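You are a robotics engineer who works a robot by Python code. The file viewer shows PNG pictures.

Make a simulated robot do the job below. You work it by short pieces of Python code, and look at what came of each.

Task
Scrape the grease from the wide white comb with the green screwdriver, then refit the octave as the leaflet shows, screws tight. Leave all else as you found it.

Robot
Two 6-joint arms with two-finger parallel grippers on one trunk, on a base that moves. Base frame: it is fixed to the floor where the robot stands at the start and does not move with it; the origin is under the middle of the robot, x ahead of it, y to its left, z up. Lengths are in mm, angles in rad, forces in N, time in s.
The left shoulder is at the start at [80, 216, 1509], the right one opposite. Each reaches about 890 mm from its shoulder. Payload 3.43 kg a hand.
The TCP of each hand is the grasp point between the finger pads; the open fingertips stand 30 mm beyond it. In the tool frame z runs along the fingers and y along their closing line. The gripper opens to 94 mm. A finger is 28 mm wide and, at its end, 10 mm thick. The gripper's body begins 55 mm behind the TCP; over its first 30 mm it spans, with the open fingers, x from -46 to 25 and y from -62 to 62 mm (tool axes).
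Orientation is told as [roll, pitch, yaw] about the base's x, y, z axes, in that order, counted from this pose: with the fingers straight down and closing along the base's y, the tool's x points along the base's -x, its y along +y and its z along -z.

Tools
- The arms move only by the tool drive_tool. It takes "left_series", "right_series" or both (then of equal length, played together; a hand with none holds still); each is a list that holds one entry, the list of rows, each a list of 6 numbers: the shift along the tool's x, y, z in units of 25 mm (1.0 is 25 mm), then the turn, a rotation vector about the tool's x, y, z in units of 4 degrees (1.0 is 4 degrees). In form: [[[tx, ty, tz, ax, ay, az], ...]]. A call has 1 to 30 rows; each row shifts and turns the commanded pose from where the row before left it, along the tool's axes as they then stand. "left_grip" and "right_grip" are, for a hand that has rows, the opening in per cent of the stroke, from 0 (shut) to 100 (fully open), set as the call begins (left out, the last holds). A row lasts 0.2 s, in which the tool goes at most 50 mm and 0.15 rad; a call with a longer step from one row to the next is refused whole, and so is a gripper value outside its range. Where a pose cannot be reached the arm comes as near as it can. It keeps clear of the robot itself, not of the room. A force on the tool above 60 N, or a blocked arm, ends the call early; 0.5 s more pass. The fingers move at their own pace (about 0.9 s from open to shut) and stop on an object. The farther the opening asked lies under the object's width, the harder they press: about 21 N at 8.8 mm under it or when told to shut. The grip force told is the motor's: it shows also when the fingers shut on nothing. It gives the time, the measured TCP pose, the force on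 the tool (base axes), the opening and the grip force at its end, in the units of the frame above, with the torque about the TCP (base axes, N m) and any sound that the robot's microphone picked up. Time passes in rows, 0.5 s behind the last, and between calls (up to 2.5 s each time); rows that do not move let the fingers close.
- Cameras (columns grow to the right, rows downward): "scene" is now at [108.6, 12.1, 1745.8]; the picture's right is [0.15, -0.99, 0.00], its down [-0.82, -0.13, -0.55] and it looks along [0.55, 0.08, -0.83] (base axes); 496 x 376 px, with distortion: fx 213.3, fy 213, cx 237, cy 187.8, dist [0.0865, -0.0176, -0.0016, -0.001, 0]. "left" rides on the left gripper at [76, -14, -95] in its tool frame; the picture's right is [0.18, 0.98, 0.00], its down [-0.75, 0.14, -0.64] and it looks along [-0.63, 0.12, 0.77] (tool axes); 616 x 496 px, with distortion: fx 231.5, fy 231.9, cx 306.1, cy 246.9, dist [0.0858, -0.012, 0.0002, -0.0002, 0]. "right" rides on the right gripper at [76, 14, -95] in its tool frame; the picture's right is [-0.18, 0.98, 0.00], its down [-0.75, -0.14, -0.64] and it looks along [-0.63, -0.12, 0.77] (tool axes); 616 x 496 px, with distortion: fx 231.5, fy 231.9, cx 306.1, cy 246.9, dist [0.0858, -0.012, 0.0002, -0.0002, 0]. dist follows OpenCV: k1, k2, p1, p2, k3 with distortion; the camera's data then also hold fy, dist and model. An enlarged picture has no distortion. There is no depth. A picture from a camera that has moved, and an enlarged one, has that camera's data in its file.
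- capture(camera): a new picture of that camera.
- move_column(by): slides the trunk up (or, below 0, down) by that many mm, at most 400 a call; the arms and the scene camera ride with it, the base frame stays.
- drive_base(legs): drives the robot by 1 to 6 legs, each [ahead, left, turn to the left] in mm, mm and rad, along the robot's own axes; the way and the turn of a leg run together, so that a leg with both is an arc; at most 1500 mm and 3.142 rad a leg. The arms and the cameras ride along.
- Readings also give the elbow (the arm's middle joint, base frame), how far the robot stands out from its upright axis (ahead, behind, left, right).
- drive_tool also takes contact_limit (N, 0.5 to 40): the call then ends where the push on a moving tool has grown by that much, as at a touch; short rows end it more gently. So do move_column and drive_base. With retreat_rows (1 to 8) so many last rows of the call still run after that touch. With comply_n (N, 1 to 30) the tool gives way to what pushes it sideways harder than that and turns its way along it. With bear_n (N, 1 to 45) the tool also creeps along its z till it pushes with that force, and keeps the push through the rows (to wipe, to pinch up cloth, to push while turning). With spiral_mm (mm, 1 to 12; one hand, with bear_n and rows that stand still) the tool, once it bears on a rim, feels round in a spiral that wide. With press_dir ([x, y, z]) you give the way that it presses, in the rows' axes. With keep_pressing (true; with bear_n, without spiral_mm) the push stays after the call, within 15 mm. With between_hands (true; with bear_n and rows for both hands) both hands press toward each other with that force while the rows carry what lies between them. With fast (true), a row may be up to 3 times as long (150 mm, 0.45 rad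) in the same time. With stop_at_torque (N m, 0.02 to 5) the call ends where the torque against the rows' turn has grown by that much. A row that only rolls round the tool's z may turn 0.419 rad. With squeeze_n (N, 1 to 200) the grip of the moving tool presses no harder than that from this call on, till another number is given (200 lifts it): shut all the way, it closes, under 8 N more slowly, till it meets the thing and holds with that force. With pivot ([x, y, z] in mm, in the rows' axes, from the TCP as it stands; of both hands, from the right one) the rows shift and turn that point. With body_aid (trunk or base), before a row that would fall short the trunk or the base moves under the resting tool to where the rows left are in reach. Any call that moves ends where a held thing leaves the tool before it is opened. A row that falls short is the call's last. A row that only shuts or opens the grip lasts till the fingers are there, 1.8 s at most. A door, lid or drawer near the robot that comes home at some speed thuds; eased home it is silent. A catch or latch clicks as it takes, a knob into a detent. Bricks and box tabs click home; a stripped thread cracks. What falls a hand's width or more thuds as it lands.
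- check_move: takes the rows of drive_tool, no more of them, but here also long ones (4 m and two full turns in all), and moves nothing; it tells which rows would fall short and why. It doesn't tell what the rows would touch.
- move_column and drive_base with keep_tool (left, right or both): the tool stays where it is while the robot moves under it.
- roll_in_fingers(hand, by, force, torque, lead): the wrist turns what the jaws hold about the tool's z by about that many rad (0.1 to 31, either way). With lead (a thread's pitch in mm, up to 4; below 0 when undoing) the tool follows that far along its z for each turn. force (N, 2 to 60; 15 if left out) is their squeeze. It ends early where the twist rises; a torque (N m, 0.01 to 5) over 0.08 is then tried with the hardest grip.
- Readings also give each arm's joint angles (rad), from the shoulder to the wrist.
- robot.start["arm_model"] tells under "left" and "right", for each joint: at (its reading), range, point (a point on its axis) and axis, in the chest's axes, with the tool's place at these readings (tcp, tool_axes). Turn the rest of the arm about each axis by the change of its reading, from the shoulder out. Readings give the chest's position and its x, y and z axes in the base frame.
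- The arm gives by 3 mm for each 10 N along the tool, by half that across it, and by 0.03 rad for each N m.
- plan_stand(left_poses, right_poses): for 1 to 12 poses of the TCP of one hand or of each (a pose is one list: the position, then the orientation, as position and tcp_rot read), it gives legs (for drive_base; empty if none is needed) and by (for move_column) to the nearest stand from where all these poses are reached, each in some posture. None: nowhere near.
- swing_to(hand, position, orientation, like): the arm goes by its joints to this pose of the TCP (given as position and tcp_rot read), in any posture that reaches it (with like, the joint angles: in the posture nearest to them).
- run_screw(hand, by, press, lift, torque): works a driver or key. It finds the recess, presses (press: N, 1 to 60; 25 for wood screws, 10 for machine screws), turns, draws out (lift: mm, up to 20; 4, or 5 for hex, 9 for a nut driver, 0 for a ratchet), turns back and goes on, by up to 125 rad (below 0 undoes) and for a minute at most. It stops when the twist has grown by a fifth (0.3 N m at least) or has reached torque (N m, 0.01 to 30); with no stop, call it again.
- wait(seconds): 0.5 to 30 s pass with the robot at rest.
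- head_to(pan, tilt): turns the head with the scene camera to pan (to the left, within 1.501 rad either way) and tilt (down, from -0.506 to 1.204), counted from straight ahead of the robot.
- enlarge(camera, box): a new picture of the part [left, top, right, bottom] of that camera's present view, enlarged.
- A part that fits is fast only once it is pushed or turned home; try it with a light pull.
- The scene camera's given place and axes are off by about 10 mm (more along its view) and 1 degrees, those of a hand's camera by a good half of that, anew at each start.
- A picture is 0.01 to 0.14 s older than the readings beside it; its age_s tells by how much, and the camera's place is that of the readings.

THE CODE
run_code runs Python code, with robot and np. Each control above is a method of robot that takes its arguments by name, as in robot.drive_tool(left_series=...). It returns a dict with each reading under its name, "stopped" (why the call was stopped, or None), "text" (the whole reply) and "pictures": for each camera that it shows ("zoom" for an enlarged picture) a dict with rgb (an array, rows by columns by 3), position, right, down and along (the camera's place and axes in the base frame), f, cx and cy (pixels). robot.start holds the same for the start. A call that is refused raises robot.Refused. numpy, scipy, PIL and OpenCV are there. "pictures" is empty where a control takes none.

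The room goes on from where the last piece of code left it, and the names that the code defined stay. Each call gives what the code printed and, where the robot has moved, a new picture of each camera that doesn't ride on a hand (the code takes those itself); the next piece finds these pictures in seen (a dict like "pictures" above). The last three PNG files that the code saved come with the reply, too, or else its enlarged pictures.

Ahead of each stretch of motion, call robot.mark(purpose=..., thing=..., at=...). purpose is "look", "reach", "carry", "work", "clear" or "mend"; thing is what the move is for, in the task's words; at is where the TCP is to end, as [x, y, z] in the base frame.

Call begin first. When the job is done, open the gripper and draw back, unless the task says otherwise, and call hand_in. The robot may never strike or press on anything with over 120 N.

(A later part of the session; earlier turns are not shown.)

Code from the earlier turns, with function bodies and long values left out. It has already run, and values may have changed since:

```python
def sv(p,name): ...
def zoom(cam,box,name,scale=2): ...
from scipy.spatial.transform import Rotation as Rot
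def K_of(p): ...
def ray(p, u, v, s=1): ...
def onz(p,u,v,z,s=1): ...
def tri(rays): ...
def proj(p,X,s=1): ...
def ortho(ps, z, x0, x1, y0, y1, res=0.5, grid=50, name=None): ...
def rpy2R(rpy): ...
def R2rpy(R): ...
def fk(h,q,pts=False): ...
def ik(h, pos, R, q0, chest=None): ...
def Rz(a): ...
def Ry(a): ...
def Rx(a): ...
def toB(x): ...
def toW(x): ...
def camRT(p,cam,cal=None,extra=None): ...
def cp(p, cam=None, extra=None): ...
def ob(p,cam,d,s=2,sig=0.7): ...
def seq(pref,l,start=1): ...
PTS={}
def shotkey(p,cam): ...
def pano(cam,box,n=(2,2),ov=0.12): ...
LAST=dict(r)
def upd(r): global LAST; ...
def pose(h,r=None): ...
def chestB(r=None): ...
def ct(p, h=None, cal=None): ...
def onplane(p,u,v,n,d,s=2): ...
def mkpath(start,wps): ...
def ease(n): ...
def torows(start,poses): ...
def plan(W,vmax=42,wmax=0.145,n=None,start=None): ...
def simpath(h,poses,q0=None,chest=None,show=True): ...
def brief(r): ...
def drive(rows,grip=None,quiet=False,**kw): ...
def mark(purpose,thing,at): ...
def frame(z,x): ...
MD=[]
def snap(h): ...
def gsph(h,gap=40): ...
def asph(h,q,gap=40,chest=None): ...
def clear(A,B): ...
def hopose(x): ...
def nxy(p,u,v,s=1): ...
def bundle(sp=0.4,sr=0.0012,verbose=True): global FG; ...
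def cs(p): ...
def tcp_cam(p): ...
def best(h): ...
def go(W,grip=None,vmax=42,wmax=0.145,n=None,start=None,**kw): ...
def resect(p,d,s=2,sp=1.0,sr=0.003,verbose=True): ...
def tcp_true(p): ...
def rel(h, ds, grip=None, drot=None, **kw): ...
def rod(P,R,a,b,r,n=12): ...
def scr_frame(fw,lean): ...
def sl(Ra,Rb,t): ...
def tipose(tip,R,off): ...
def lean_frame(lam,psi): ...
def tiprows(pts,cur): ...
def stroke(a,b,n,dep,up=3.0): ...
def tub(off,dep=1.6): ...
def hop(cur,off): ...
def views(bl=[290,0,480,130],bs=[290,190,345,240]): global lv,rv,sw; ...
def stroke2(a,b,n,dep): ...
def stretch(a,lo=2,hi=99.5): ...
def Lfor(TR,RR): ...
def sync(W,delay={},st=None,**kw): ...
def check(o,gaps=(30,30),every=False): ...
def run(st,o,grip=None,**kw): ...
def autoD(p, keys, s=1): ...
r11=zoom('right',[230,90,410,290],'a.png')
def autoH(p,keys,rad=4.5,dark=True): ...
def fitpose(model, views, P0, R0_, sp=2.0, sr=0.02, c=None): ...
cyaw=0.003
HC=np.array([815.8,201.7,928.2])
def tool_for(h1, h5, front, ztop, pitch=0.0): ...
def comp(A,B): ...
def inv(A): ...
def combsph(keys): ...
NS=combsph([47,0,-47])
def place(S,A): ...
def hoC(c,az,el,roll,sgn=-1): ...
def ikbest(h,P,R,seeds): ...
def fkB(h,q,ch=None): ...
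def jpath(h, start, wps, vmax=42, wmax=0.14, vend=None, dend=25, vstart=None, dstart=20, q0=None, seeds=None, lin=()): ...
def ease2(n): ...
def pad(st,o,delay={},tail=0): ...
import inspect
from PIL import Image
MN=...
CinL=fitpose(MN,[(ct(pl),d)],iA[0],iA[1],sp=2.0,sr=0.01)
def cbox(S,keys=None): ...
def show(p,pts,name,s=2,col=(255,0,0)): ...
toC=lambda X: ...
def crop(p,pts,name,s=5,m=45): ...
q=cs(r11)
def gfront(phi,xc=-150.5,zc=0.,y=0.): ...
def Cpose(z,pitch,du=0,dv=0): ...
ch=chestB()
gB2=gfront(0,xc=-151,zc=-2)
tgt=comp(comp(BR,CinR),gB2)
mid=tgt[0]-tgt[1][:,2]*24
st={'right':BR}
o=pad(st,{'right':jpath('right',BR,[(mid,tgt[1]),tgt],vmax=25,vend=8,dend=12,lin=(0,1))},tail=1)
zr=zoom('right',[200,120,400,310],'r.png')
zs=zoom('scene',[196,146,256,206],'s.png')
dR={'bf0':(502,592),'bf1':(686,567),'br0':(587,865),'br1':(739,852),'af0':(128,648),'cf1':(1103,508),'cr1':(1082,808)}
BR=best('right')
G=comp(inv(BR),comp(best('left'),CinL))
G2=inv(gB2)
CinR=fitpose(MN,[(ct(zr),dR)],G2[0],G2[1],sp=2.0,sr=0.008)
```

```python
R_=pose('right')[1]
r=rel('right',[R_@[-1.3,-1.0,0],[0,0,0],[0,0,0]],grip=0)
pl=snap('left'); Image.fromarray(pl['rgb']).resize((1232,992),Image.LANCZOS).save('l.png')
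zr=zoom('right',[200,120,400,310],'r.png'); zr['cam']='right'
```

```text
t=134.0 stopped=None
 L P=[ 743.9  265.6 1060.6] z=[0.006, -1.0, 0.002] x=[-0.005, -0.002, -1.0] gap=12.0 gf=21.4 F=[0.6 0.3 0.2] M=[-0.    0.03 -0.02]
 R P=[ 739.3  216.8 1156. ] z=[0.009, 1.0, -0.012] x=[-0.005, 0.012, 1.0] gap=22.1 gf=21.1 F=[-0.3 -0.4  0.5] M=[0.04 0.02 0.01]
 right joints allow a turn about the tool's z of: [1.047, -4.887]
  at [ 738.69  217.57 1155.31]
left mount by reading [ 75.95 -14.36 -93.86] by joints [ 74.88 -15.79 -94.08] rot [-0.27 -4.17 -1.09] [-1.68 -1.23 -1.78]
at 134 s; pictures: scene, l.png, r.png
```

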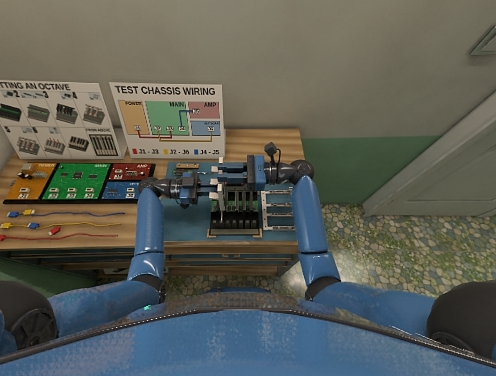

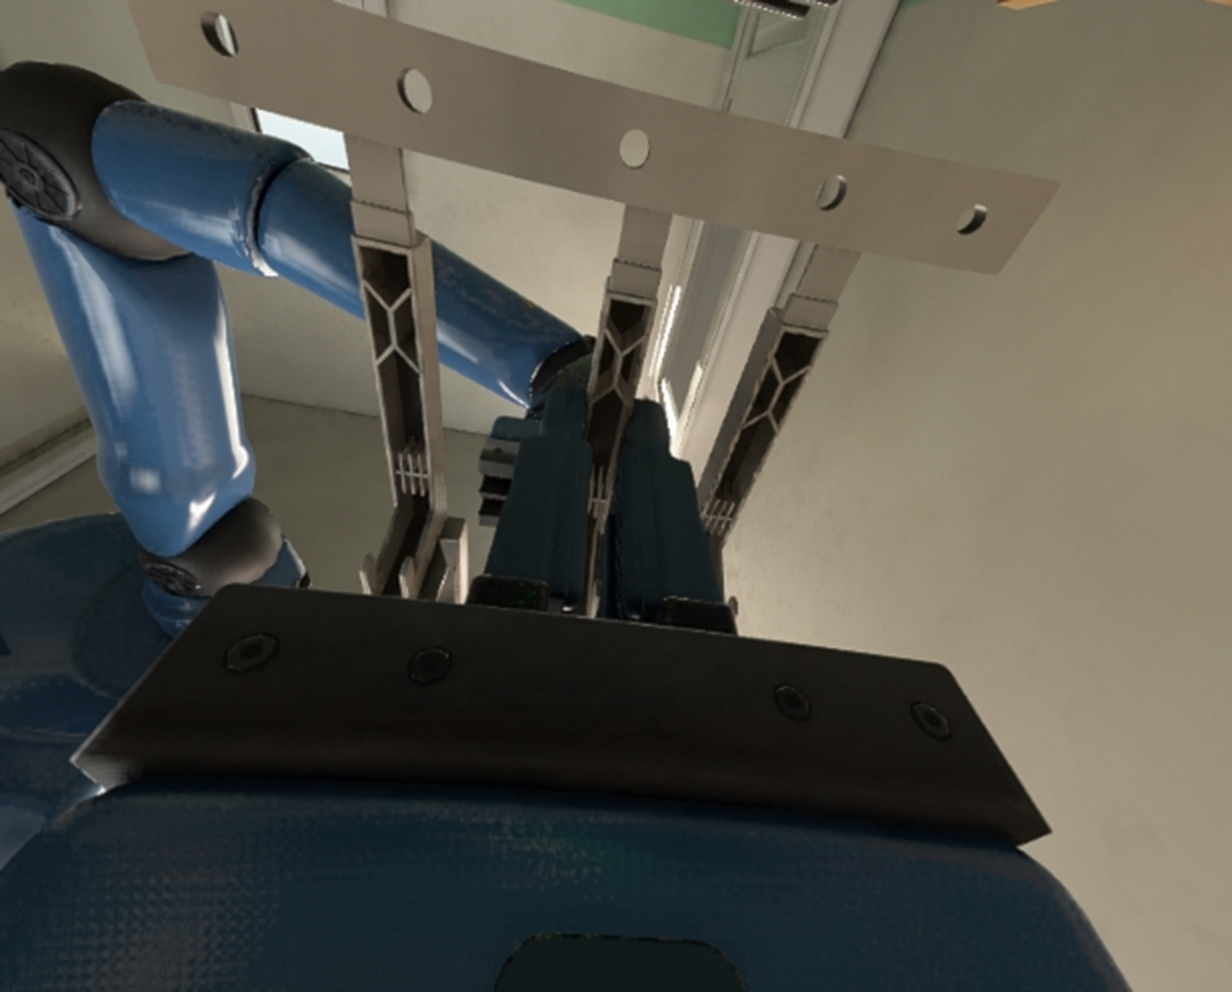

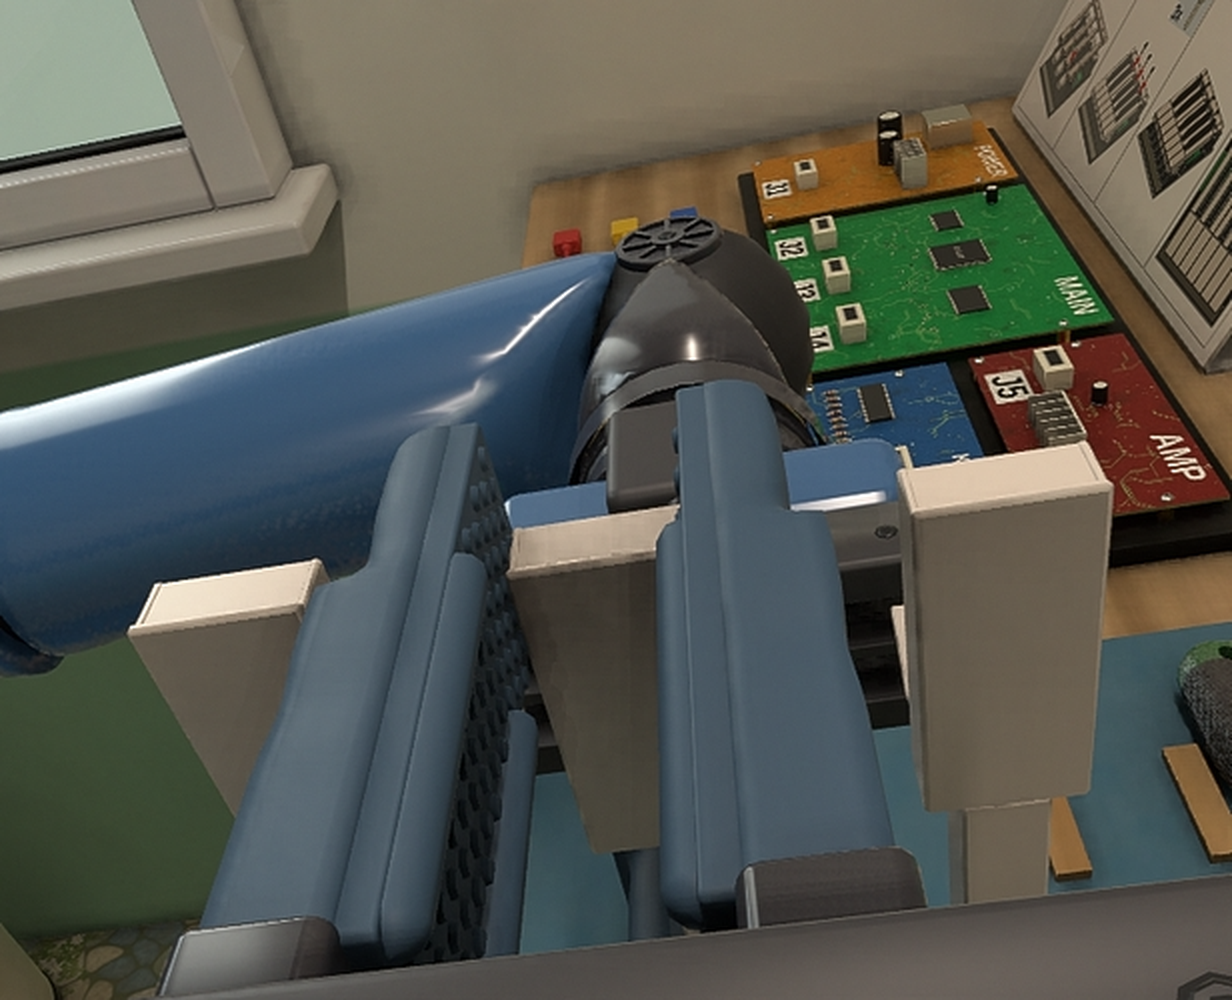

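```python
dR={'bf0':(508,574),'br0':(593,852),'af0':(129,630),'af1':(304,609),'cf0':(911,518),'cf1':(1112,489),'cr1':(1090,792),'cr0':(925,812)}
CinR=fitpose(MN,[(ct(zr),dR)],G2[0],G2[1],sp=2.0,sr=0.008)
G=comp(inv(best('right')),comp(best('left'),CinL)); print('via left',G[0],Rot.from_matrix(G[1]@G2[1].T).as_rotvec(),'own cam',CinR[0],Rot.from_matrix(CinR[1]@G2[1].T).as_rotvec())
for k in('bf0','bf1'): print(k,CinR[0]+CinR[1]@MN[k])
CinR_viaL=G
# dry run with the trunk 60 higher
_ch=chestB; 
def dry(dz):
    c=_ch(); return (c[0]+[0,0,dz],c[1])
chestB=lambda r=None: dry(60)
try:
    st={h:(best(h)[0]+[0,0,60],best(h)[1]) for h in('left','right')}
    a=np.radians(22); Lw=(np.array([765,372,1065.]),frame([0,-np.cos(a),-np.sin(a)],[0,0,-1]))
    T1=comp(Cpose(994,0),gB2); T2=comp(Cpose(949,0),gB2)
    oL=jpath('left',st['left'],[(st['left'][0]+[0,45,0],st['left'][1]),Lw],lin=(0,),vstart=18)
    oR=jpath('right',st['right'],[T1,T2],wmax=0.125,vend=10,dend=25,lin=(1,))
    o=pad(st,{'left':oL,'right':oR},delay={'left':2,'right':5},tail=2)
    QL,QR=check(o,(28,22))
    for A,ql in zip(o['right'],QL):
        S=place(NS,comp(A,inv(gB2))); print(np.round(A[0]),cbox(S),round(clear(S,asph('left',ql,28))),end=' ; ')
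    print([cbox(asph('left',q_,28)) for q_ in QL])
finally: chestB=_ch
```

```text
fit [0.72 0.12 0.19] [-0.19  9.68  1.6 ] res [-0.75  1.21  0.33  0.31  0.63  0.76  0.15 -1.66  0.15 -0.57  0.4  -0.85
 -0.97  0.67 -0.04  0.45]
via left [-163.09   -0.96   30.19] [0.01 0.01 0.01] own cam [-163.66   -0.11   29.59] [-0.    0.01  0.  ]
bf0 [  0.05 -10.95  17.01]
bf1 [ 0.01 11.25 17.  ]
left rows 28 worst 0.0 max dq 0.14 end [ 0.39  0.2   0.    1.43  1.18 -1.95 -1.66] | min [ 0.18  0.06  0.    1.43  1.18 -1.95 -1.66] max [ 0.39  0.2   0.    1.53  1.58 -1.75 -1.54]
right rows 28 worst 0.0 max dq 0.1 end [-0.69  0.03  0.    1.77  0.   -1.8   0.68] | min [-0.69  0.03  0.    1.77  0.   -1.93  0.68] max [-0.11  0.06  0.    1.89  1.52 -1.46  1.91]
clear [65, 65, 65, 71, 96, 115, 121, 118, 103, 92, 84, 81, 82, 86, 93, 99, 105, 102, 99, 98, 97, 97, 96, 94, 94, 95, 95, 95]
[ 739.  218. 1215.] (82, 'bk') -3 ; [ 739.  218. 1215.] (82, 'bk') -3 ; [ 739.  218. 1215.] (82, 'bk') 1 ; [ 739.  218. 1215.] (82, 'bk') 17 ; [ 739.  218. 1215.] (82, 'bk') 44 ; [ 733.  223. 1206.] (72, 'bk') 63 ; [ 724.  232. 1189.] (52, 'bk') 73 ; [ 715.  239. 1173.] (35, 'bk') 73 ; [ 706.  245. 1156.] (20, 'bk') 62 ; [ 698.  248. 1140.] (7, 'bk') 53 ; [ 690.  250. 1125.] (-5, 'bk') 47 ; [ 683.  251. 1110.] (-10, 'bk') 46 ; [ 677.  250. 1096.] (-10, 'bk') 48 ; [ 671.  248. 1083.] (-10, 'bk') 53 ; [ 666.  245. 1071.] (-10, 'bk') 58 ; [ 661.  241. 1060.] (-10, 'bk') 64 ; [ 658.  236. 1051.] (-10, 'bk') 72 ; [ 655.  231. 1043.] (-10, 'bk') 79 ; [ 653.  225. 1036.] (-8, 'bk') 85 ; [ 652.  219. 1031.] (1, 'bk') 90 ; [ 652.  213. 1027.] (10, 'bk') 90 ; [ 652.  207. 1024.] (11, 'bk') 85 ; [ 651.  201. 1015.] (4, 'bk') 85 ; [651. 201. 994.] (-5, 'bk') 99 ; [651. 201. 982.] (-10, 'bk') 107 ; [651. 201. 977.] (-11, 'bk') 111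 ; [651. 201. 977.] (-11, 'bk') 111 ; [651. 201. 977.] (-11, 'bk') 111 ; [(102, 'bk'), (102, 'bk'), (110, 'bk'), (121, 'mat'), (120, 'mat'), (114, 'mat'), (111, 'mat'), (110, 'mat'), (110, 'mat'), (110, 'mat'), (110, 'mat'), (110, 'mat'), (110, 'mat'), (110, 'mat'), (110, 'mat'), (110, 'mat'), (110, 'mat'), (110, 'mat'), (110, 'mat'), (110, 'mat'), (110, 'mat'), (110, 'mat'), (110, 'mat'), (110, 'mat'), (110, 'mat'), (110, 'mat'), (110, 'mat'), (110, 'mat')]
at 134 s; pictures: none, as the robot has not moved
```

```python
def plan_narrow(dz):
    st={h:(best(h)[0]+[0,0,dz],best(h)[1]) for h in('left','right')}; ch=chestB()
    T1=comp(Cpose(998,0),gB2); T2=comp(Cpose(949,0),gB2)
    q0=np.array(LAST['right_joint angles']); q1,_=ik('right',*T1,[-0.69,0.03,0,1.87,0,-1.93,0.68],ch)
    def mix(ta,tw): w=np.array([tw,ta,0,ta,tw,tw,tw]); return fkB('right',q0*(1-w)+q1*w,ch)
    oL=jpath('left',st['left'],[(st['left'][0]+[0,45,0],st['left'][1]),Lw],lin=(0,),vstart=18)
    oR=jpath('right',st['right'],[mix(0.15,0.4),mix(0.55,0.8),T1,T2],wmax=0.13,vend=10,dend=25,lin=(3,))
    o=pad(st,{'left':oL,'right':oR},delay={'left':2,'right':5},tail=2)
    QL,QR=check(o,(28,22))
    for A,ql in zip(o['right'],QL):
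        S=place(NS,comp(A,inv(gB2))); print(np.round(A[0]),cbox(S)[0],round(clear(S,asph('left',ql,28))),end=' ; ')
    return st,o
chestB=lambda r=None: dry(60)
try: st,o=plan_narrow(60)
finally: chestB=_ch
```

```text
left rows 28 worst 0.0 max dq 0.14 end [ 0.39  0.2   0.    1.43  1.18 -1.95 -1.66] | min [ 0.18  0.06  0.    1.43  1.18 -1.95 -1.66] max [ 0.39  0.2   0.    1.53  1.58 -1.75 -1.54]
right rows 28 worst 0.0 max dq 0.1 end [-0.69  0.03  0.    1.77  0.   -1.8   0.68] | min [-0.69  0.03  0.    1.77  0.   -1.93  0.68] max [-0.11  0.06  0.    1.89  1.52 -1.46  1.91]
clear [65, 65, 65, 71, 96, 114, 119, 114, 97, 84, 75, 71, 71, 76, 84, 90, 97, 96, 94, 94, 94, 97, 96, 94, 95, 95, 95, 95]
[ 739.  218. 1215.] 82 -3 ; [ 739.  218. 1215.] 82 -3 ; [ 739.  218. 1215.] 82 1 ; [ 739.  218. 1215.] 82 17 ; [ 739.  218. 1215.] 82 44 ; [ 735.  224. 1205.] 71 62 ; [ 727.  233. 1187.] 50 71 ; [ 720.  241. 1169.] 31 70 ; [ 712.  247. 1152.] 13 59 ; [ 705.  252. 1135.] -2 52 ; [ 698.  254. 1119.] -10 46 ; [ 692.  255. 1103.] -10 44 ; [ 685.  255. 1089.] -10 46 ; [ 680.  253. 1075.] -10 46 ; [ 674.  250. 1063.] -11 50 ; [ 670.  246. 1053.] -11 58 ; [ 665.  241. 1044.] -10 66 ; [ 662.  235. 1037.] -10 74 ; [ 659.  228. 1031.] -9 81 ; [ 656.  221. 1027.] 1 87 ; [ 655.  214. 1025.] 8 88 ; [ 653.  206. 1026.] 12 82 ; [ 651.  201. 1013.] 3 86 ; [651. 201. 993.] -5 99 ; [651. 201. 982.] -10 107 ; [651. 201. 977.] -11 111 ; [651. 201. 977.] -11 111 ; [651. 201. 977.] -11 111 ;
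at 134 s; pictures: none, as the robot has not moved
```

```python
def lifted(R,P,Cin,SP,zmin):
    S=place(SP,comp((np.array(P,float),R),Cin)); low=(S[:,2]-S[:,3]).min()
    return (np.array(P,float)+[0,0,zmin-low],R)
def plan_narrow(dz):
    st={h:(best(h)[0]+[0,0,dz],best(h)[1]) for h in('left','right')}; ch=chestB()
    T1=comp(Cpose(996,0),gB2); T2=comp(Cpose(949,0),gB2); P0,R0=st['right']
    W=[lifted(sl(R0,T1[1],t),P0*(1-t)+T1[0]*t,inv(gB2),NS,z) for t,z in((0.25,1005),(0.5,982),(0.75,974))]
    oL=jpath('left',st['left'],[(st['left'][0]+[0,45,0],st['left'][1]),Lw],lin=(0,),vstart=18)
    oR=jpath('right',st['right'],W+[T1,T2],wmax=0.13,vend=10,dend=25,lin=(4,))
    o=pad(st,{'left':oL,'right':oR},delay={'left':2,'right':5},tail=2)
    QL,QR=check(o,(28,22))
    for A,ql in zip(o['right'],QL):
        S=place(NS,comp(A,inv(gB2))); print(np.round(A[0]),cbox(S)[0],round(clear(S,asph('left',ql,28))),end=' ; ')
    return st,o
chestB=lambda r=None: dry(60)
try: st,o=plan_narrow(60)
finally: chestB=_ch
```

```text
unreachable right 2 7.2
unreachable right 3 13.3
left rows 27 worst 0.0 max dq 0.14 end [ 0.39  0.2   0.    1.43  1.18 -1.95 -1.66] | min [ 0.18  0.06  0.    1.43  1.18 -1.95 -1.66] max [ 0.39  0.2   0.    1.53  1.58 -1.75 -1.54]
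right rows 27 worst 0.0 max dq 0.12 end [-0.69  0.03  0.    1.77  0.   -1.8   0.68] | min [-0.69  0.03  0.    1.77  0.   -2.01  0.68] max [-0.11  0.19  0.    1.91  1.52 -1.46  1.91]
clear [65, 65, 65, 71, 96, 125, 148, 157, 151, 143, 136, 130, 124, 116, 111, 112, 117, 121, 113, 105, 100, 97, 94, 94, 95, 95, 95]
[ 739.  218. 1215.] 82 -3 ; [ 739.  218. 1215.] 82 -3 ; [ 739.  218. 1215.] 82 1 ; [ 739.  218. 1215.] 82 17 ; [ 739.  218. 1215.] 82 44 ; [ 735.  218. 1215.] 81 73 ; [ 730.  218. 1213.] 76 91 ; [ 725.  217. 1208.] 68 105 ; [ 720.  215. 1198.] 57 104 ; [ 713.  212. 1184.] 43 100 ; [ 706.  211. 1171.] 32 94 ; [ 699.  210. 1158.] 26 88 ; [ 695.  211. 1146.] 22 83 ; [ 695.  213. 1133.] 20 78 ; [ 691.  214. 1117.] 19 74 ; [ 685.  213. 1099.] 18 74 ; [ 677.  210. 1082.] 17 79 ; [ 670.  207. 1067.] 17 86 ; [ 665.  206. 1055.] 19 90 ; [ 661.  205. 1045.] 23 92 ; [ 656.  204. 1037.] 20 83 ; [ 651.  201. 1016.] 6 85 ; [651. 201. 994.] -5 99 ; [651. 201. 982.] -10 107 ; [651. 201. 977.] -11 111 ; [651. 201. 977.] -11 111 ; [651. 201. 977.] -11 111 ;
at 134 s; pictures: none, as the robot has not moved
```

```python
def plan_narrow(dz):
    st={h:(best(h)[0]+[0,0,dz],best(h)[1]) for h in('left','right')}; ch=chestB()
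    T1=comp(Cpose(996,0),gB2); T2=comp(Cpose(949,0),gB2); P0,R0=st['right']
    q0=np.array(LAST['right_joint angles']); q1,_=ik('right',*T1,[-0.69,0.03,0,1.87,0,-1.93,0.68],ch)
    W=[lifted(sl(sl(R0,T1[1],t),fkB('right',q0*(1-t)+q1*t,ch)[1],0.8),P0*(1-t)+T1[0]*t+[8,0,0],inv(gB2),NS,z) for t,z in((0.25,1005),(0.5,982),(0.75,975))]
    oL=jpath('left',st['left'],[(st['left'][0]+[0,45,0],st['left'][1]),Lw],lin=(0,),vstart=18)
    oR=jpath('right',st['right'],W+[T1,T2],wmax=0.13,vend=10,dend=25,lin=(4,))
    o=pad(st,{'left':oL,'right':oR},delay={'left':2,'right':5},tail=2)
    QL,QR=check(o,(28,22))
    for A,ql in zip(o['right'],QL):
        S=place(NS,comp(A,inv(gB2))); print(np.round(A[0]),cbox(S)[0],round(clear(S,asph('left',ql,28))),end=' ; ')
    return st,o
chestB=lambda r=None: dry(60)
try: st,o=plan_narrow(60)
finally: chestB=_ch
print([l for l in LAST['text'].split('\n') if 'trunk' in l], chestB()[0])
```

```text
left rows 28 worst 0.0 max dq 0.14 end [ 0.39  0.2   0.    1.43  1.18 -1.95 -1.66] | min [ 0.18  0.06  0.    1.43  1.18 -1.95 -1.66] max [ 0.39  0.2   0.    1.53  1.58 -1.75 -1.54]
right rows 28 worst 0.0 max dq 0.1 end [-0.69  0.03  0.    1.77  0.   -1.8   0.68] | min [-0.69  0.03  0.    1.77  0.   -1.97  0.68] max [-0.11  0.15  0.    1.94  1.52 -1.46  1.91]
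clear [65, 65, 65, 71, 96, 125, 149, 158, 153, 145, 137, 131, 125, 120, 115, 112, 113, 118, 120, 113, 104, 99, 96, 94, 95, 95, 95, 95]
[ 739.  218. 1215.] 82 -3 ; [ 739.  218. 1215.] 82 -3 ; [ 739.  218. 1215.] 82 1 ; [ 739.  218. 1215.] 82 17 ; [ 739.  218. 1215.] 82 44 ; [ 737.  218. 1215.] 80 73 ; [ 733.  218. 1213.] 75 97 ; [ 731.  217. 1209.] 67 111 ; [ 728.  216. 1201.] 56 110 ; [ 724.  213. 1188.] 45 107 ; [ 718.  211. 1175.] 36 103 ; [ 712.  210. 1162.] 30 99 ; [ 707.  209. 1150.] 28 95 ; [ 703.  209. 1138.] 28 91 ; [ 701.  209. 1124.] 30 87 ; [ 697.  209. 1108.] 29 84 ; [ 691.  208. 1092.] 27 83 ; [ 684.  206. 1077.] 25 84 ; [ 678.  205. 1064.] 25 87 ; [ 672.  205. 1054.] 26 89 ; [ 666.  206. 1045.] 24 90 ; [ 659.  205. 1036.] 21 80 ; [ 651.  201. 1013.] 3 86 ; [651. 201. 993.] -5 99 ; [651. 201. 982.] -10 107 ; [651. 201. 977.] -11 111 ; [651. 201. 977.] -11 111 ; [651. 201. 977.] -11 111 ; ['trunk travel left (down, up): [-780.0, 60.0]'] [ 290.48  186.68 1448.  ]
at 134 s; pictures: none, as the robot has not moved
```

```python
mark('carry','narrow white comb',best('right')[0]+[0,0,60])
brief(upd(robot.move_column(by=60)))
st={h:best(h) for h in('left','right')}; ch=chestB()
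T1=comp(Cpose(990,0),gB2); P0,R0=st['right']
q0=np.array(LAST['right_joint angles']); q1,_=ik('right',*T1,[-0.69,0.03,0,1.87,0,-1.93,0.68],ch)
W=[lifted(sl(sl(R0,T1[1],t),fkB('right',q0*(1-t)+q1*t,ch)[1],0.8),P0*(1-t)+T1[0]*t+[8,0,0],inv(gB2),NS,z) for t,z in((0.25,1005),(0.5,982),(0.75,974))]
oL=jpath('left',st['left'],[(st['left'][0]+[0,45,0],st['left'][1]),Lw],lin=(0,),vstart=18)
oR=jpath('right',st['right'],W+[T1],wmax=0.13)
o=pad(st,{'left':oL,'right':oR},delay={'left':2,'right':5},tail=2)
QL,QR=check(o,(28,22))
print([cbox(place(NS,comp(A,inv(gB2))))[0] for A in o['right']])
```

```text
t=135.3 stopped=None
 L P=[ 743.2  263.7 1118.6] z=[0.007, -1.0, 0.002] x=[-0.004, -0.002, -1.0] gap=12.0 gf=20.7 F=[-0.2  0.1 -0.1] M=[-0.06  0.    0.01]
 R P=[ 738.6  218.1 1215.3] z=[0.008, 1.0, -0.013] x=[-0.005, 0.013, 1.0] gap=22.0 gf=21.0 F=[ 0.6 -0.5  0.3] M=[ 0.01 -0.01 -0.02]
left rows 27 worst 0.0 max dq 0.14 end [ 0.39  0.2   0.    1.42  1.18 -1.95 -1.67] | min [ 0.18  0.07  0.    1.42  1.18 -1.95 -1.67] max [ 0.39  0.2   0.    1.52  1.58 -1.75 -1.55]
right rows 27 worst 0.0 max dq 0.1 end [-0.69  0.05  0.    1.87  0.   -1.92  0.68] | min [-0.69  0.05  0.    1.84  0.   -1.97  0.68] max [-0.11  0.15  0.    1.93  1.52 -1.46  1.9 ]
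clear [66, 66, 66, 72, 97, 126, 151, 163, 159, 153, 145, 137, 131, 125, 120, 114, 112, 113, 118, 121, 111, 103, 99, 97, 97, 97, 97]
[83, 83, 83, 83, 83, 82, 79, 75, 67, 56, 45, 36, 30, 28, 29, 30, 29, 27, 25, 24, 21, 14, 10, 8, 7, 7, 7]
at 135 s; pictures: scene
```

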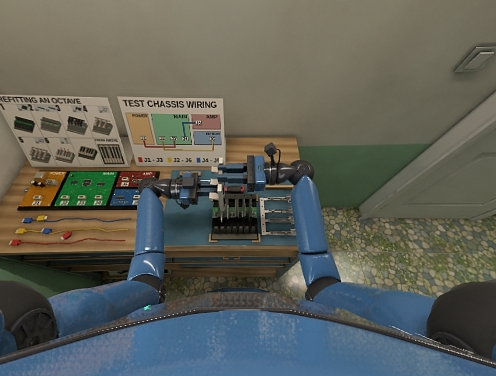

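```python
o=pad(st,{'left':oL,'right':oR},delay={'left':3,'right':6},tail=2)
mark('carry','narrow white comb',T1[0]); r=run(st,o,grip={'left':30})
pl=snap('left'); Image.fromarray(pl['rgb']).resize((1232,992),Image.LANCZOS).save('l.png')
zr=zoom('right',[200,120,400,310],'r.png'); zr['cam']='right'
zs=zoom('scene',[196,168,276,240],'s.png'); zs['cam']='scene'
```

```text
t=141.5 stopped=None
 L P=[ 765.9  371.6 1064.3] z=[1.0, -0.018, 0.002] x=[0.015, 0.928, 0.373] gap=29.8 gf=0.0 F=[ 0.9 -0.7  0. ] M=[0.01 0.02 0.  ]
 R P=[ 652.   200.8 1017.1] z=[0.005, 1.0, -0.008] x=[-0.005, 0.008, 1.0] gap=22.0 gf=21.2 F=[-0.1  0.5 -1.2] M=[-0.01  0.06  0.02]
 left joints allow a turn about the tool's z of: [1.222, -4.538] / right joints allow a turn about the tool's z of: [2.269, -3.665]
  at left [ 765.62  372.44 1065.29] err [0.62 0.44 0.29] [0.248, -0.334, 0.137]
  at right [ 652.23  200.78 1017.98] err [ 0.93 -0.43 -0.02] [0.259, 0.248, -0.258]
left mount by reading [ 96.   -75.66 -16.4 ] by joints [ 76.83 -13.6  -95.48] rot [ -957.56  -291.83 -1838.14] [-3.42 -0.55 -3.9 ]
at 142 s; pictures: scene, l.png, r.png, s.png
```

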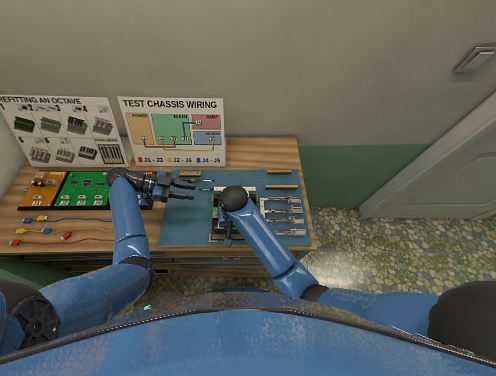

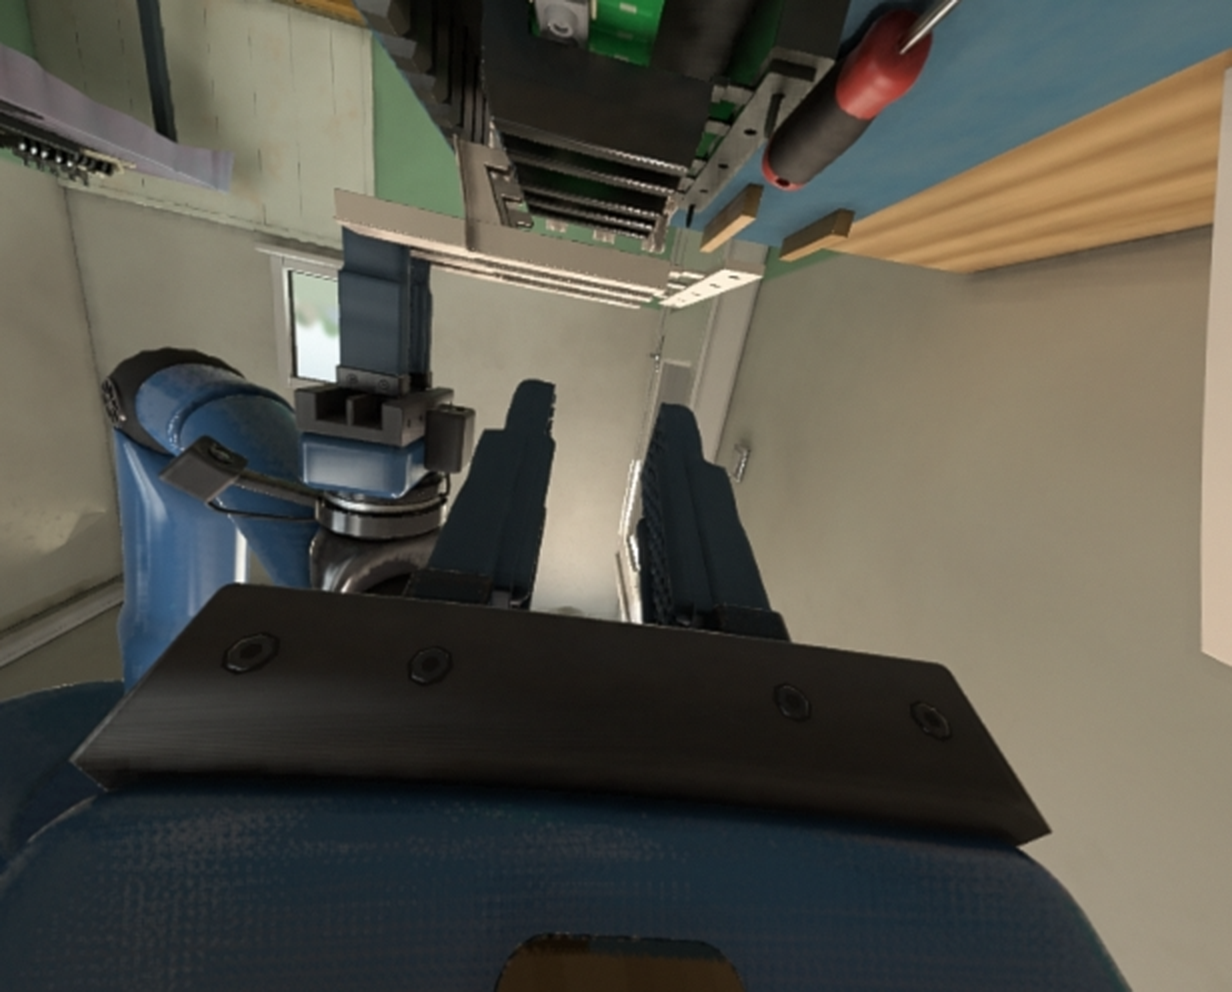

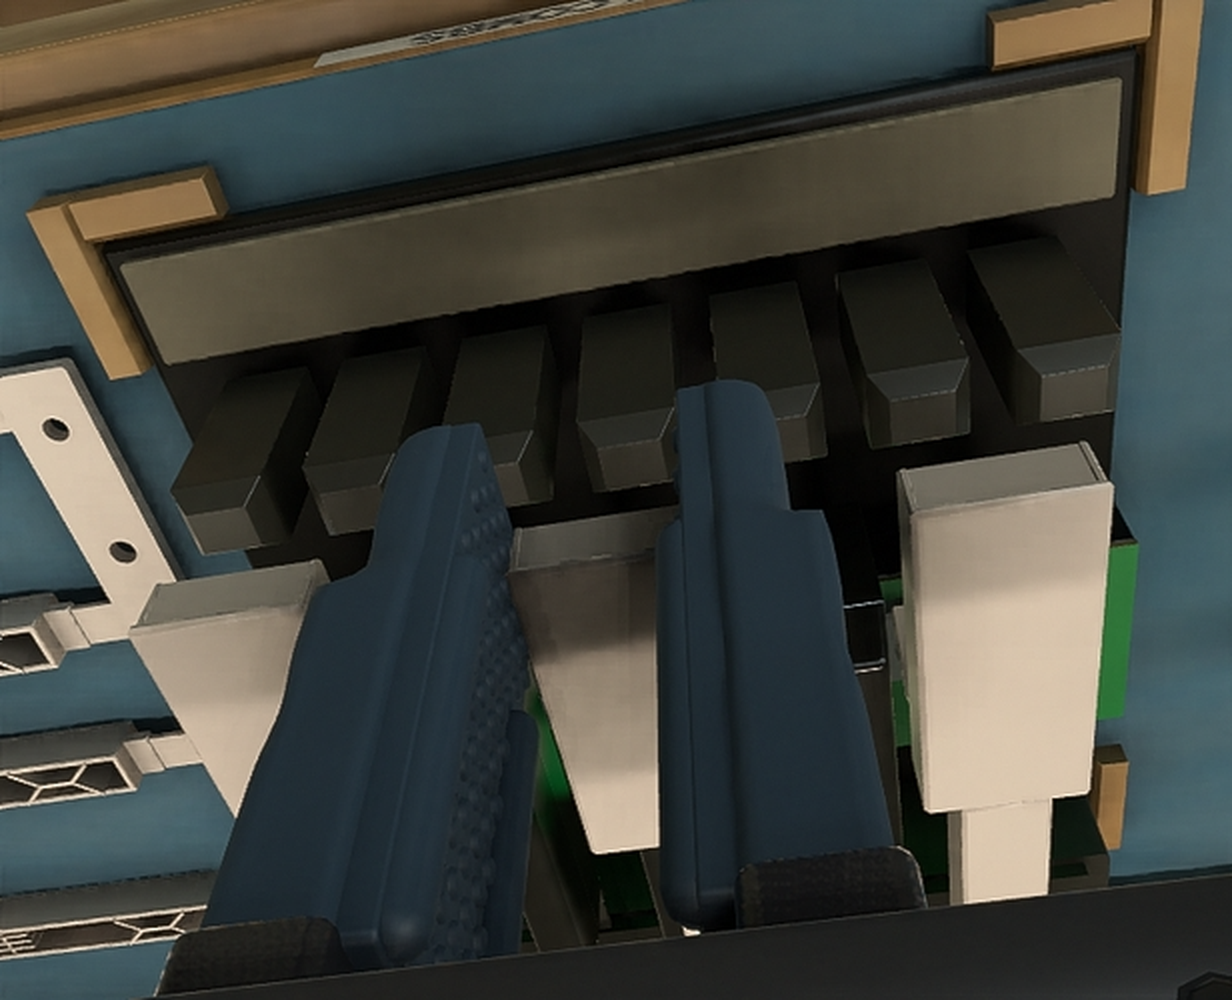

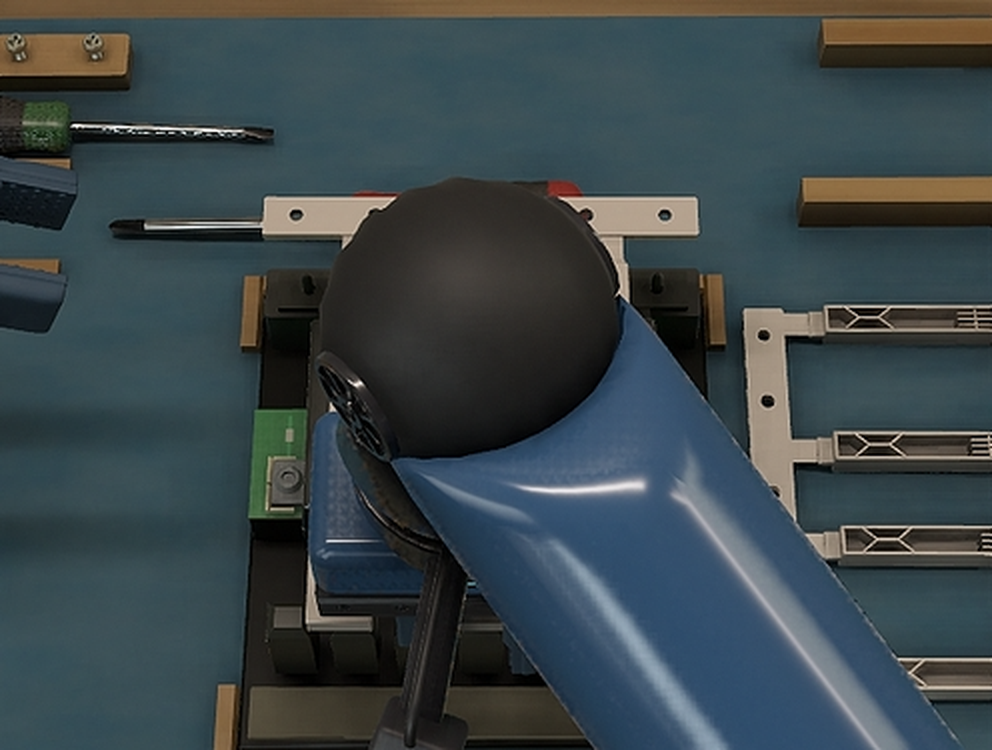

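```python
R0=np.diag([-1.,1,-1]); MD.pop()
brief(LAST)
zl=zoom('left',[300,20,420,165],'l.png'); zl['cam']='left'
zs=zoom('scene',[211,179,259,199],'s.png'); zs['cam']='scene'
import builtins
fn=[v for v in globals().values() if inspect.isfunction(v) and v.__globals__ is globals()]
used=set()
def names(c):
    s=set(c.co_names)
    for k in c.co_consts:
        if inspect.iscode(k): s|=names(k)
    return s
for f in fn: used|={n for n in names(f.__code__) if n in globals() and not callable(globals()[n]) and not inspect.ismodule(globals()[n])}
print(sorted(used))
```

```text
t=141.5 stopped=None
 L P=[ 765.9  371.6 1064.3] z=[-0.002, -0.927, -0.375] x=[0.003, 0.375, -0.927] gap=29.8 gf=0.0 F=[ 0.9 -0.7  0. ] M=[0.01 0.02 0.  ]
 R P=[ 652.   200.8 1017.1] z=[0.003, 0.006, -1.0] x=[-1.0, 0.0, -0.003] gap=22.0 gf=21.2 F=[-0.1  0.5 -1.2] M=[-0.01  0.06  0.02]
 left joints allow a turn about the tool's z of: [1.222, -4.538] / right joints allow a turn about the tool's z of: [2.269, -3.665]
['AM', 'BOX', 'CAL', 'CH', 'CMD', 'FG', 'FO', 'HC', 'JI', 'LAST', 'LOG', 'Lw', 'MD', 'MNT', 'NS', 'OBS', 'O_L', 'O_R', 'PTS', 'R0', 'RB', 'SHOT', 'T', 'be', 'cyaw', 'gB2', 'gb_L', 'gb_R', 'iC', 'lv', 'robot', 'rv', 'sw', 'x']
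at 142 s; pictures: l.png, s.png
```

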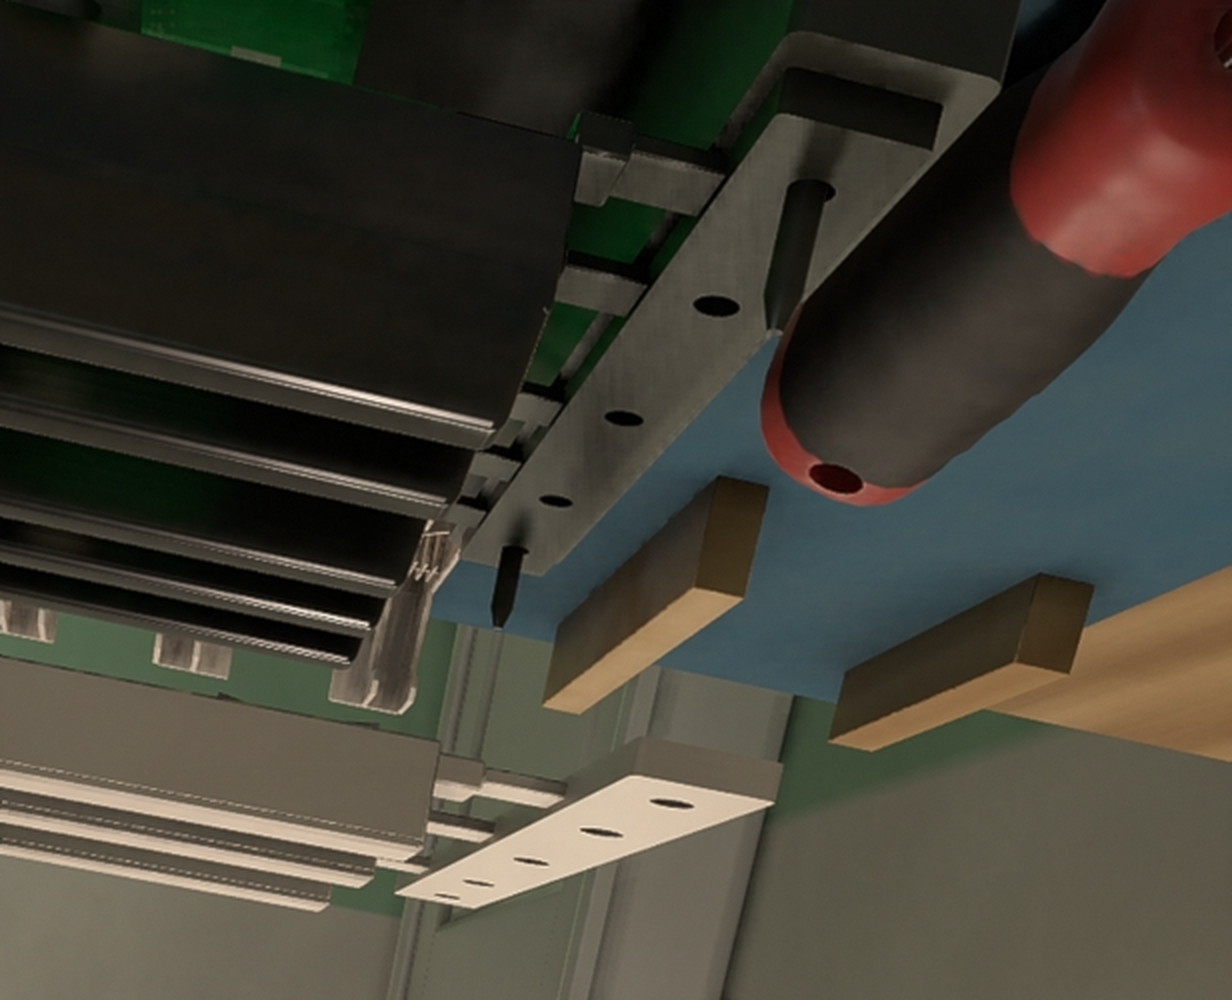

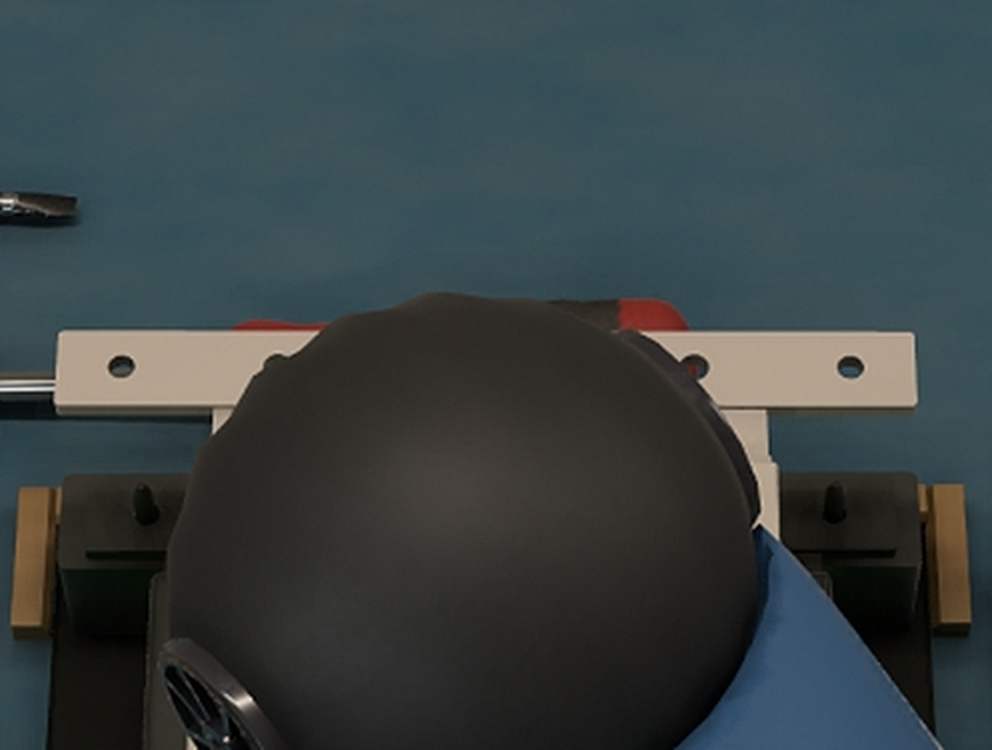

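```python
for i,y in enumerate((70,40,0,-40,-70)): PTS['b%d'%(i+1)]=np.r_[HC[:2],931.5]+Rz(cyaw)@[0,y,0]
PTS['PT1']=np.r_[HC[:2],945.]+Rz(cyaw)@[0,70,0]; PTS['PT2']=np.r_[HC[:2],945.]+Rz(cyaw)@[0,-70,0]
resect(zl,{'PT1':(773,331),'PT2':(499,627),'b2':(716,306),'b3':(624,418),'b4':(555,501)})
resect(zs,{'PT1':(141,488),'PT2':(837,486),'b1':(145,517),'b5':(834,516)},sp=1.5)
for k,a,b in(('PT1',(773,331),(141,488)),('PT2',(499,627),(837,486)),('b1',(811,190),(145,517)),('b5',(513,551),(834,516)),('t1',(671,803),(121,366)),('t4',(478,883),(694,367)),('t5',(446,896),(851,367))):
    print(k,*tri([ray(cs(zl),*a,2),ray(cs(zs),*b,2)]))
BR=best('right'); G=comp(BR,CinR)
vw=[(cs(zl),{'t1':(671,803),'t2':(601,832),'t3':(531,861),'t4':(478,883),'t5':(446,896)}),(cs(zs),{'t1':(121,366),'t4':(694,367),'t5':(851,367)})]
CW=fitpose(MN,vw,G[0],G[1],sp=3,sr=0.01); print(G[0],CW[0],Rot.from_matrix(CW[1]).as_rotvec()*1000,Rot.from_matrix(G[1]).as_rotvec()*1000)
print('head by hand',G[0]+G[1]@[-163.8,0,0],'by spine',CW[0]+CW[1]@[-163.8,0,0])
```

```text
resect [ 0.27  0.07 -0.27] [ 3.74  0.37 -0.21] res [ 0.72  1.91  0.17  1.18 -0.64 -1.3  -0.47 -1.01  0.26 -1.05]
resect [-0.01 -0.03  0.1 ] [ 0.08 -0.03  0.  ] res [ 0.02 -0.24 -0.12 -0.14  0.3   0.23 -0.22  0.14]
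PT1 [815.38 271.73 944.72] [0.06621979512397738, 0.06621979512443173]
PT2 [815.95 131.56 944.62] [0.08114504973166013, 0.081145049731393]
b1 [815.8  272.02 931.71] [0.040349695052329194, 0.04034969505224705]
b5 [815.78 131.5  932.06] [0.09749768297819134, 0.09749768297847156]
t1 [816.26 271.66 992.17] [0.1979112064198462, 0.19791120642013804]
t4 [816.26 161.52 991.79] [0.2346625922826963, 0.2346625922825875]
t5 [816.26 131.35 991.68] [0.2953721023267803, 0.2953721023264017]
fit [ 0.07  0.46 -0.35] [-2.09  0.   -0.2 ] res [ 0.02  0.05  0.04  0.04 -0.03  0.06  0.06  0.    0.17  0.06  0.17  0.28
  0.05  0.35 -0.07  0.41]
[816.02 201.03 989.17] [816.1  201.49 988.81] [ 3.5   4.88 -0.54] [ 5.59  4.88 -0.34]
head by hand [652.23 201.09 989.97] by spine [652.3  201.57 989.61]
at 142 s; pictures: none, as the robot has not moved
```

```python
HC=np.array([815.72,201.66,928.2]); cyaw=0.0033
PTS['PT1']=np.array([815.45,271.7,944.7]); PTS['PT2']=np.array([815.95,131.6,944.7])
for i,y in enumerate((70,40,0,-40,-70)): PTS['b%d'%(i+1)]=np.r_[HC[:2],931.8]+Rz(cyaw)@[0,y,0]
def lower(h,CW,Ct,n,grip=None,first=0.5,**kw):
    B=best(h); g=comp(inv(CW),B); Tt=comp(Ct,g); ps=[]
    for i in range(1,n+1):
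        t=i/n; s=min(1,t/first); P=B[0]+(Tt[0]-B[0])*[s,s,t]; ps.append((P,sl(B[1],Tt[1],s)))
    ps+= [ps[-1]]*kw.pop('tail',2)
    mark('carry',kw.pop('thing'),Tt[0]); return run({h:B},{h:ps},grip,**kw)
r=lower('right',CW,Cpose(947.5,0.003),6,first=0.3,thing='narrow white comb',contact_limit=4)
zl=zoom('left',[300,20,420,165],'l.png'); zl['cam']='left'
zs=zoom('scene',[211,179,259,199],'s.png'); zs['cam']='scene'
zr=zoom('right',[200,120,400,310],'r.png'); zr['cam']='right'
```

```text
t=143.7 stopped=None
 L P=[ 765.9  371.6 1064.3] z=[-0.002, -0.927, -0.375] x=[0.003, 0.375, -0.927] gap=29.8 gf=0.1 F=[-0.4 -0.2  0.3] M=[-0.01  0.07  0.01]
 R P=[650.7 202.4 978.6] z=[-0.0, 0.006, -1.0] x=[-1.0, -0.011, -0.0] gap=22.0 gf=20.6 F=[-0.2  0.1 -0.7] M=[-0.06  0.03  0.01]
 right joints allow a turn about the tool's z of: [2.269, -3.665]
  at right [652.16 200.61 977.37] err [0.36 0.19 1.  ] [0.003, 0.006, 0.005]
at 144 s; pictures: scene, l.png, s.png, r.png
```

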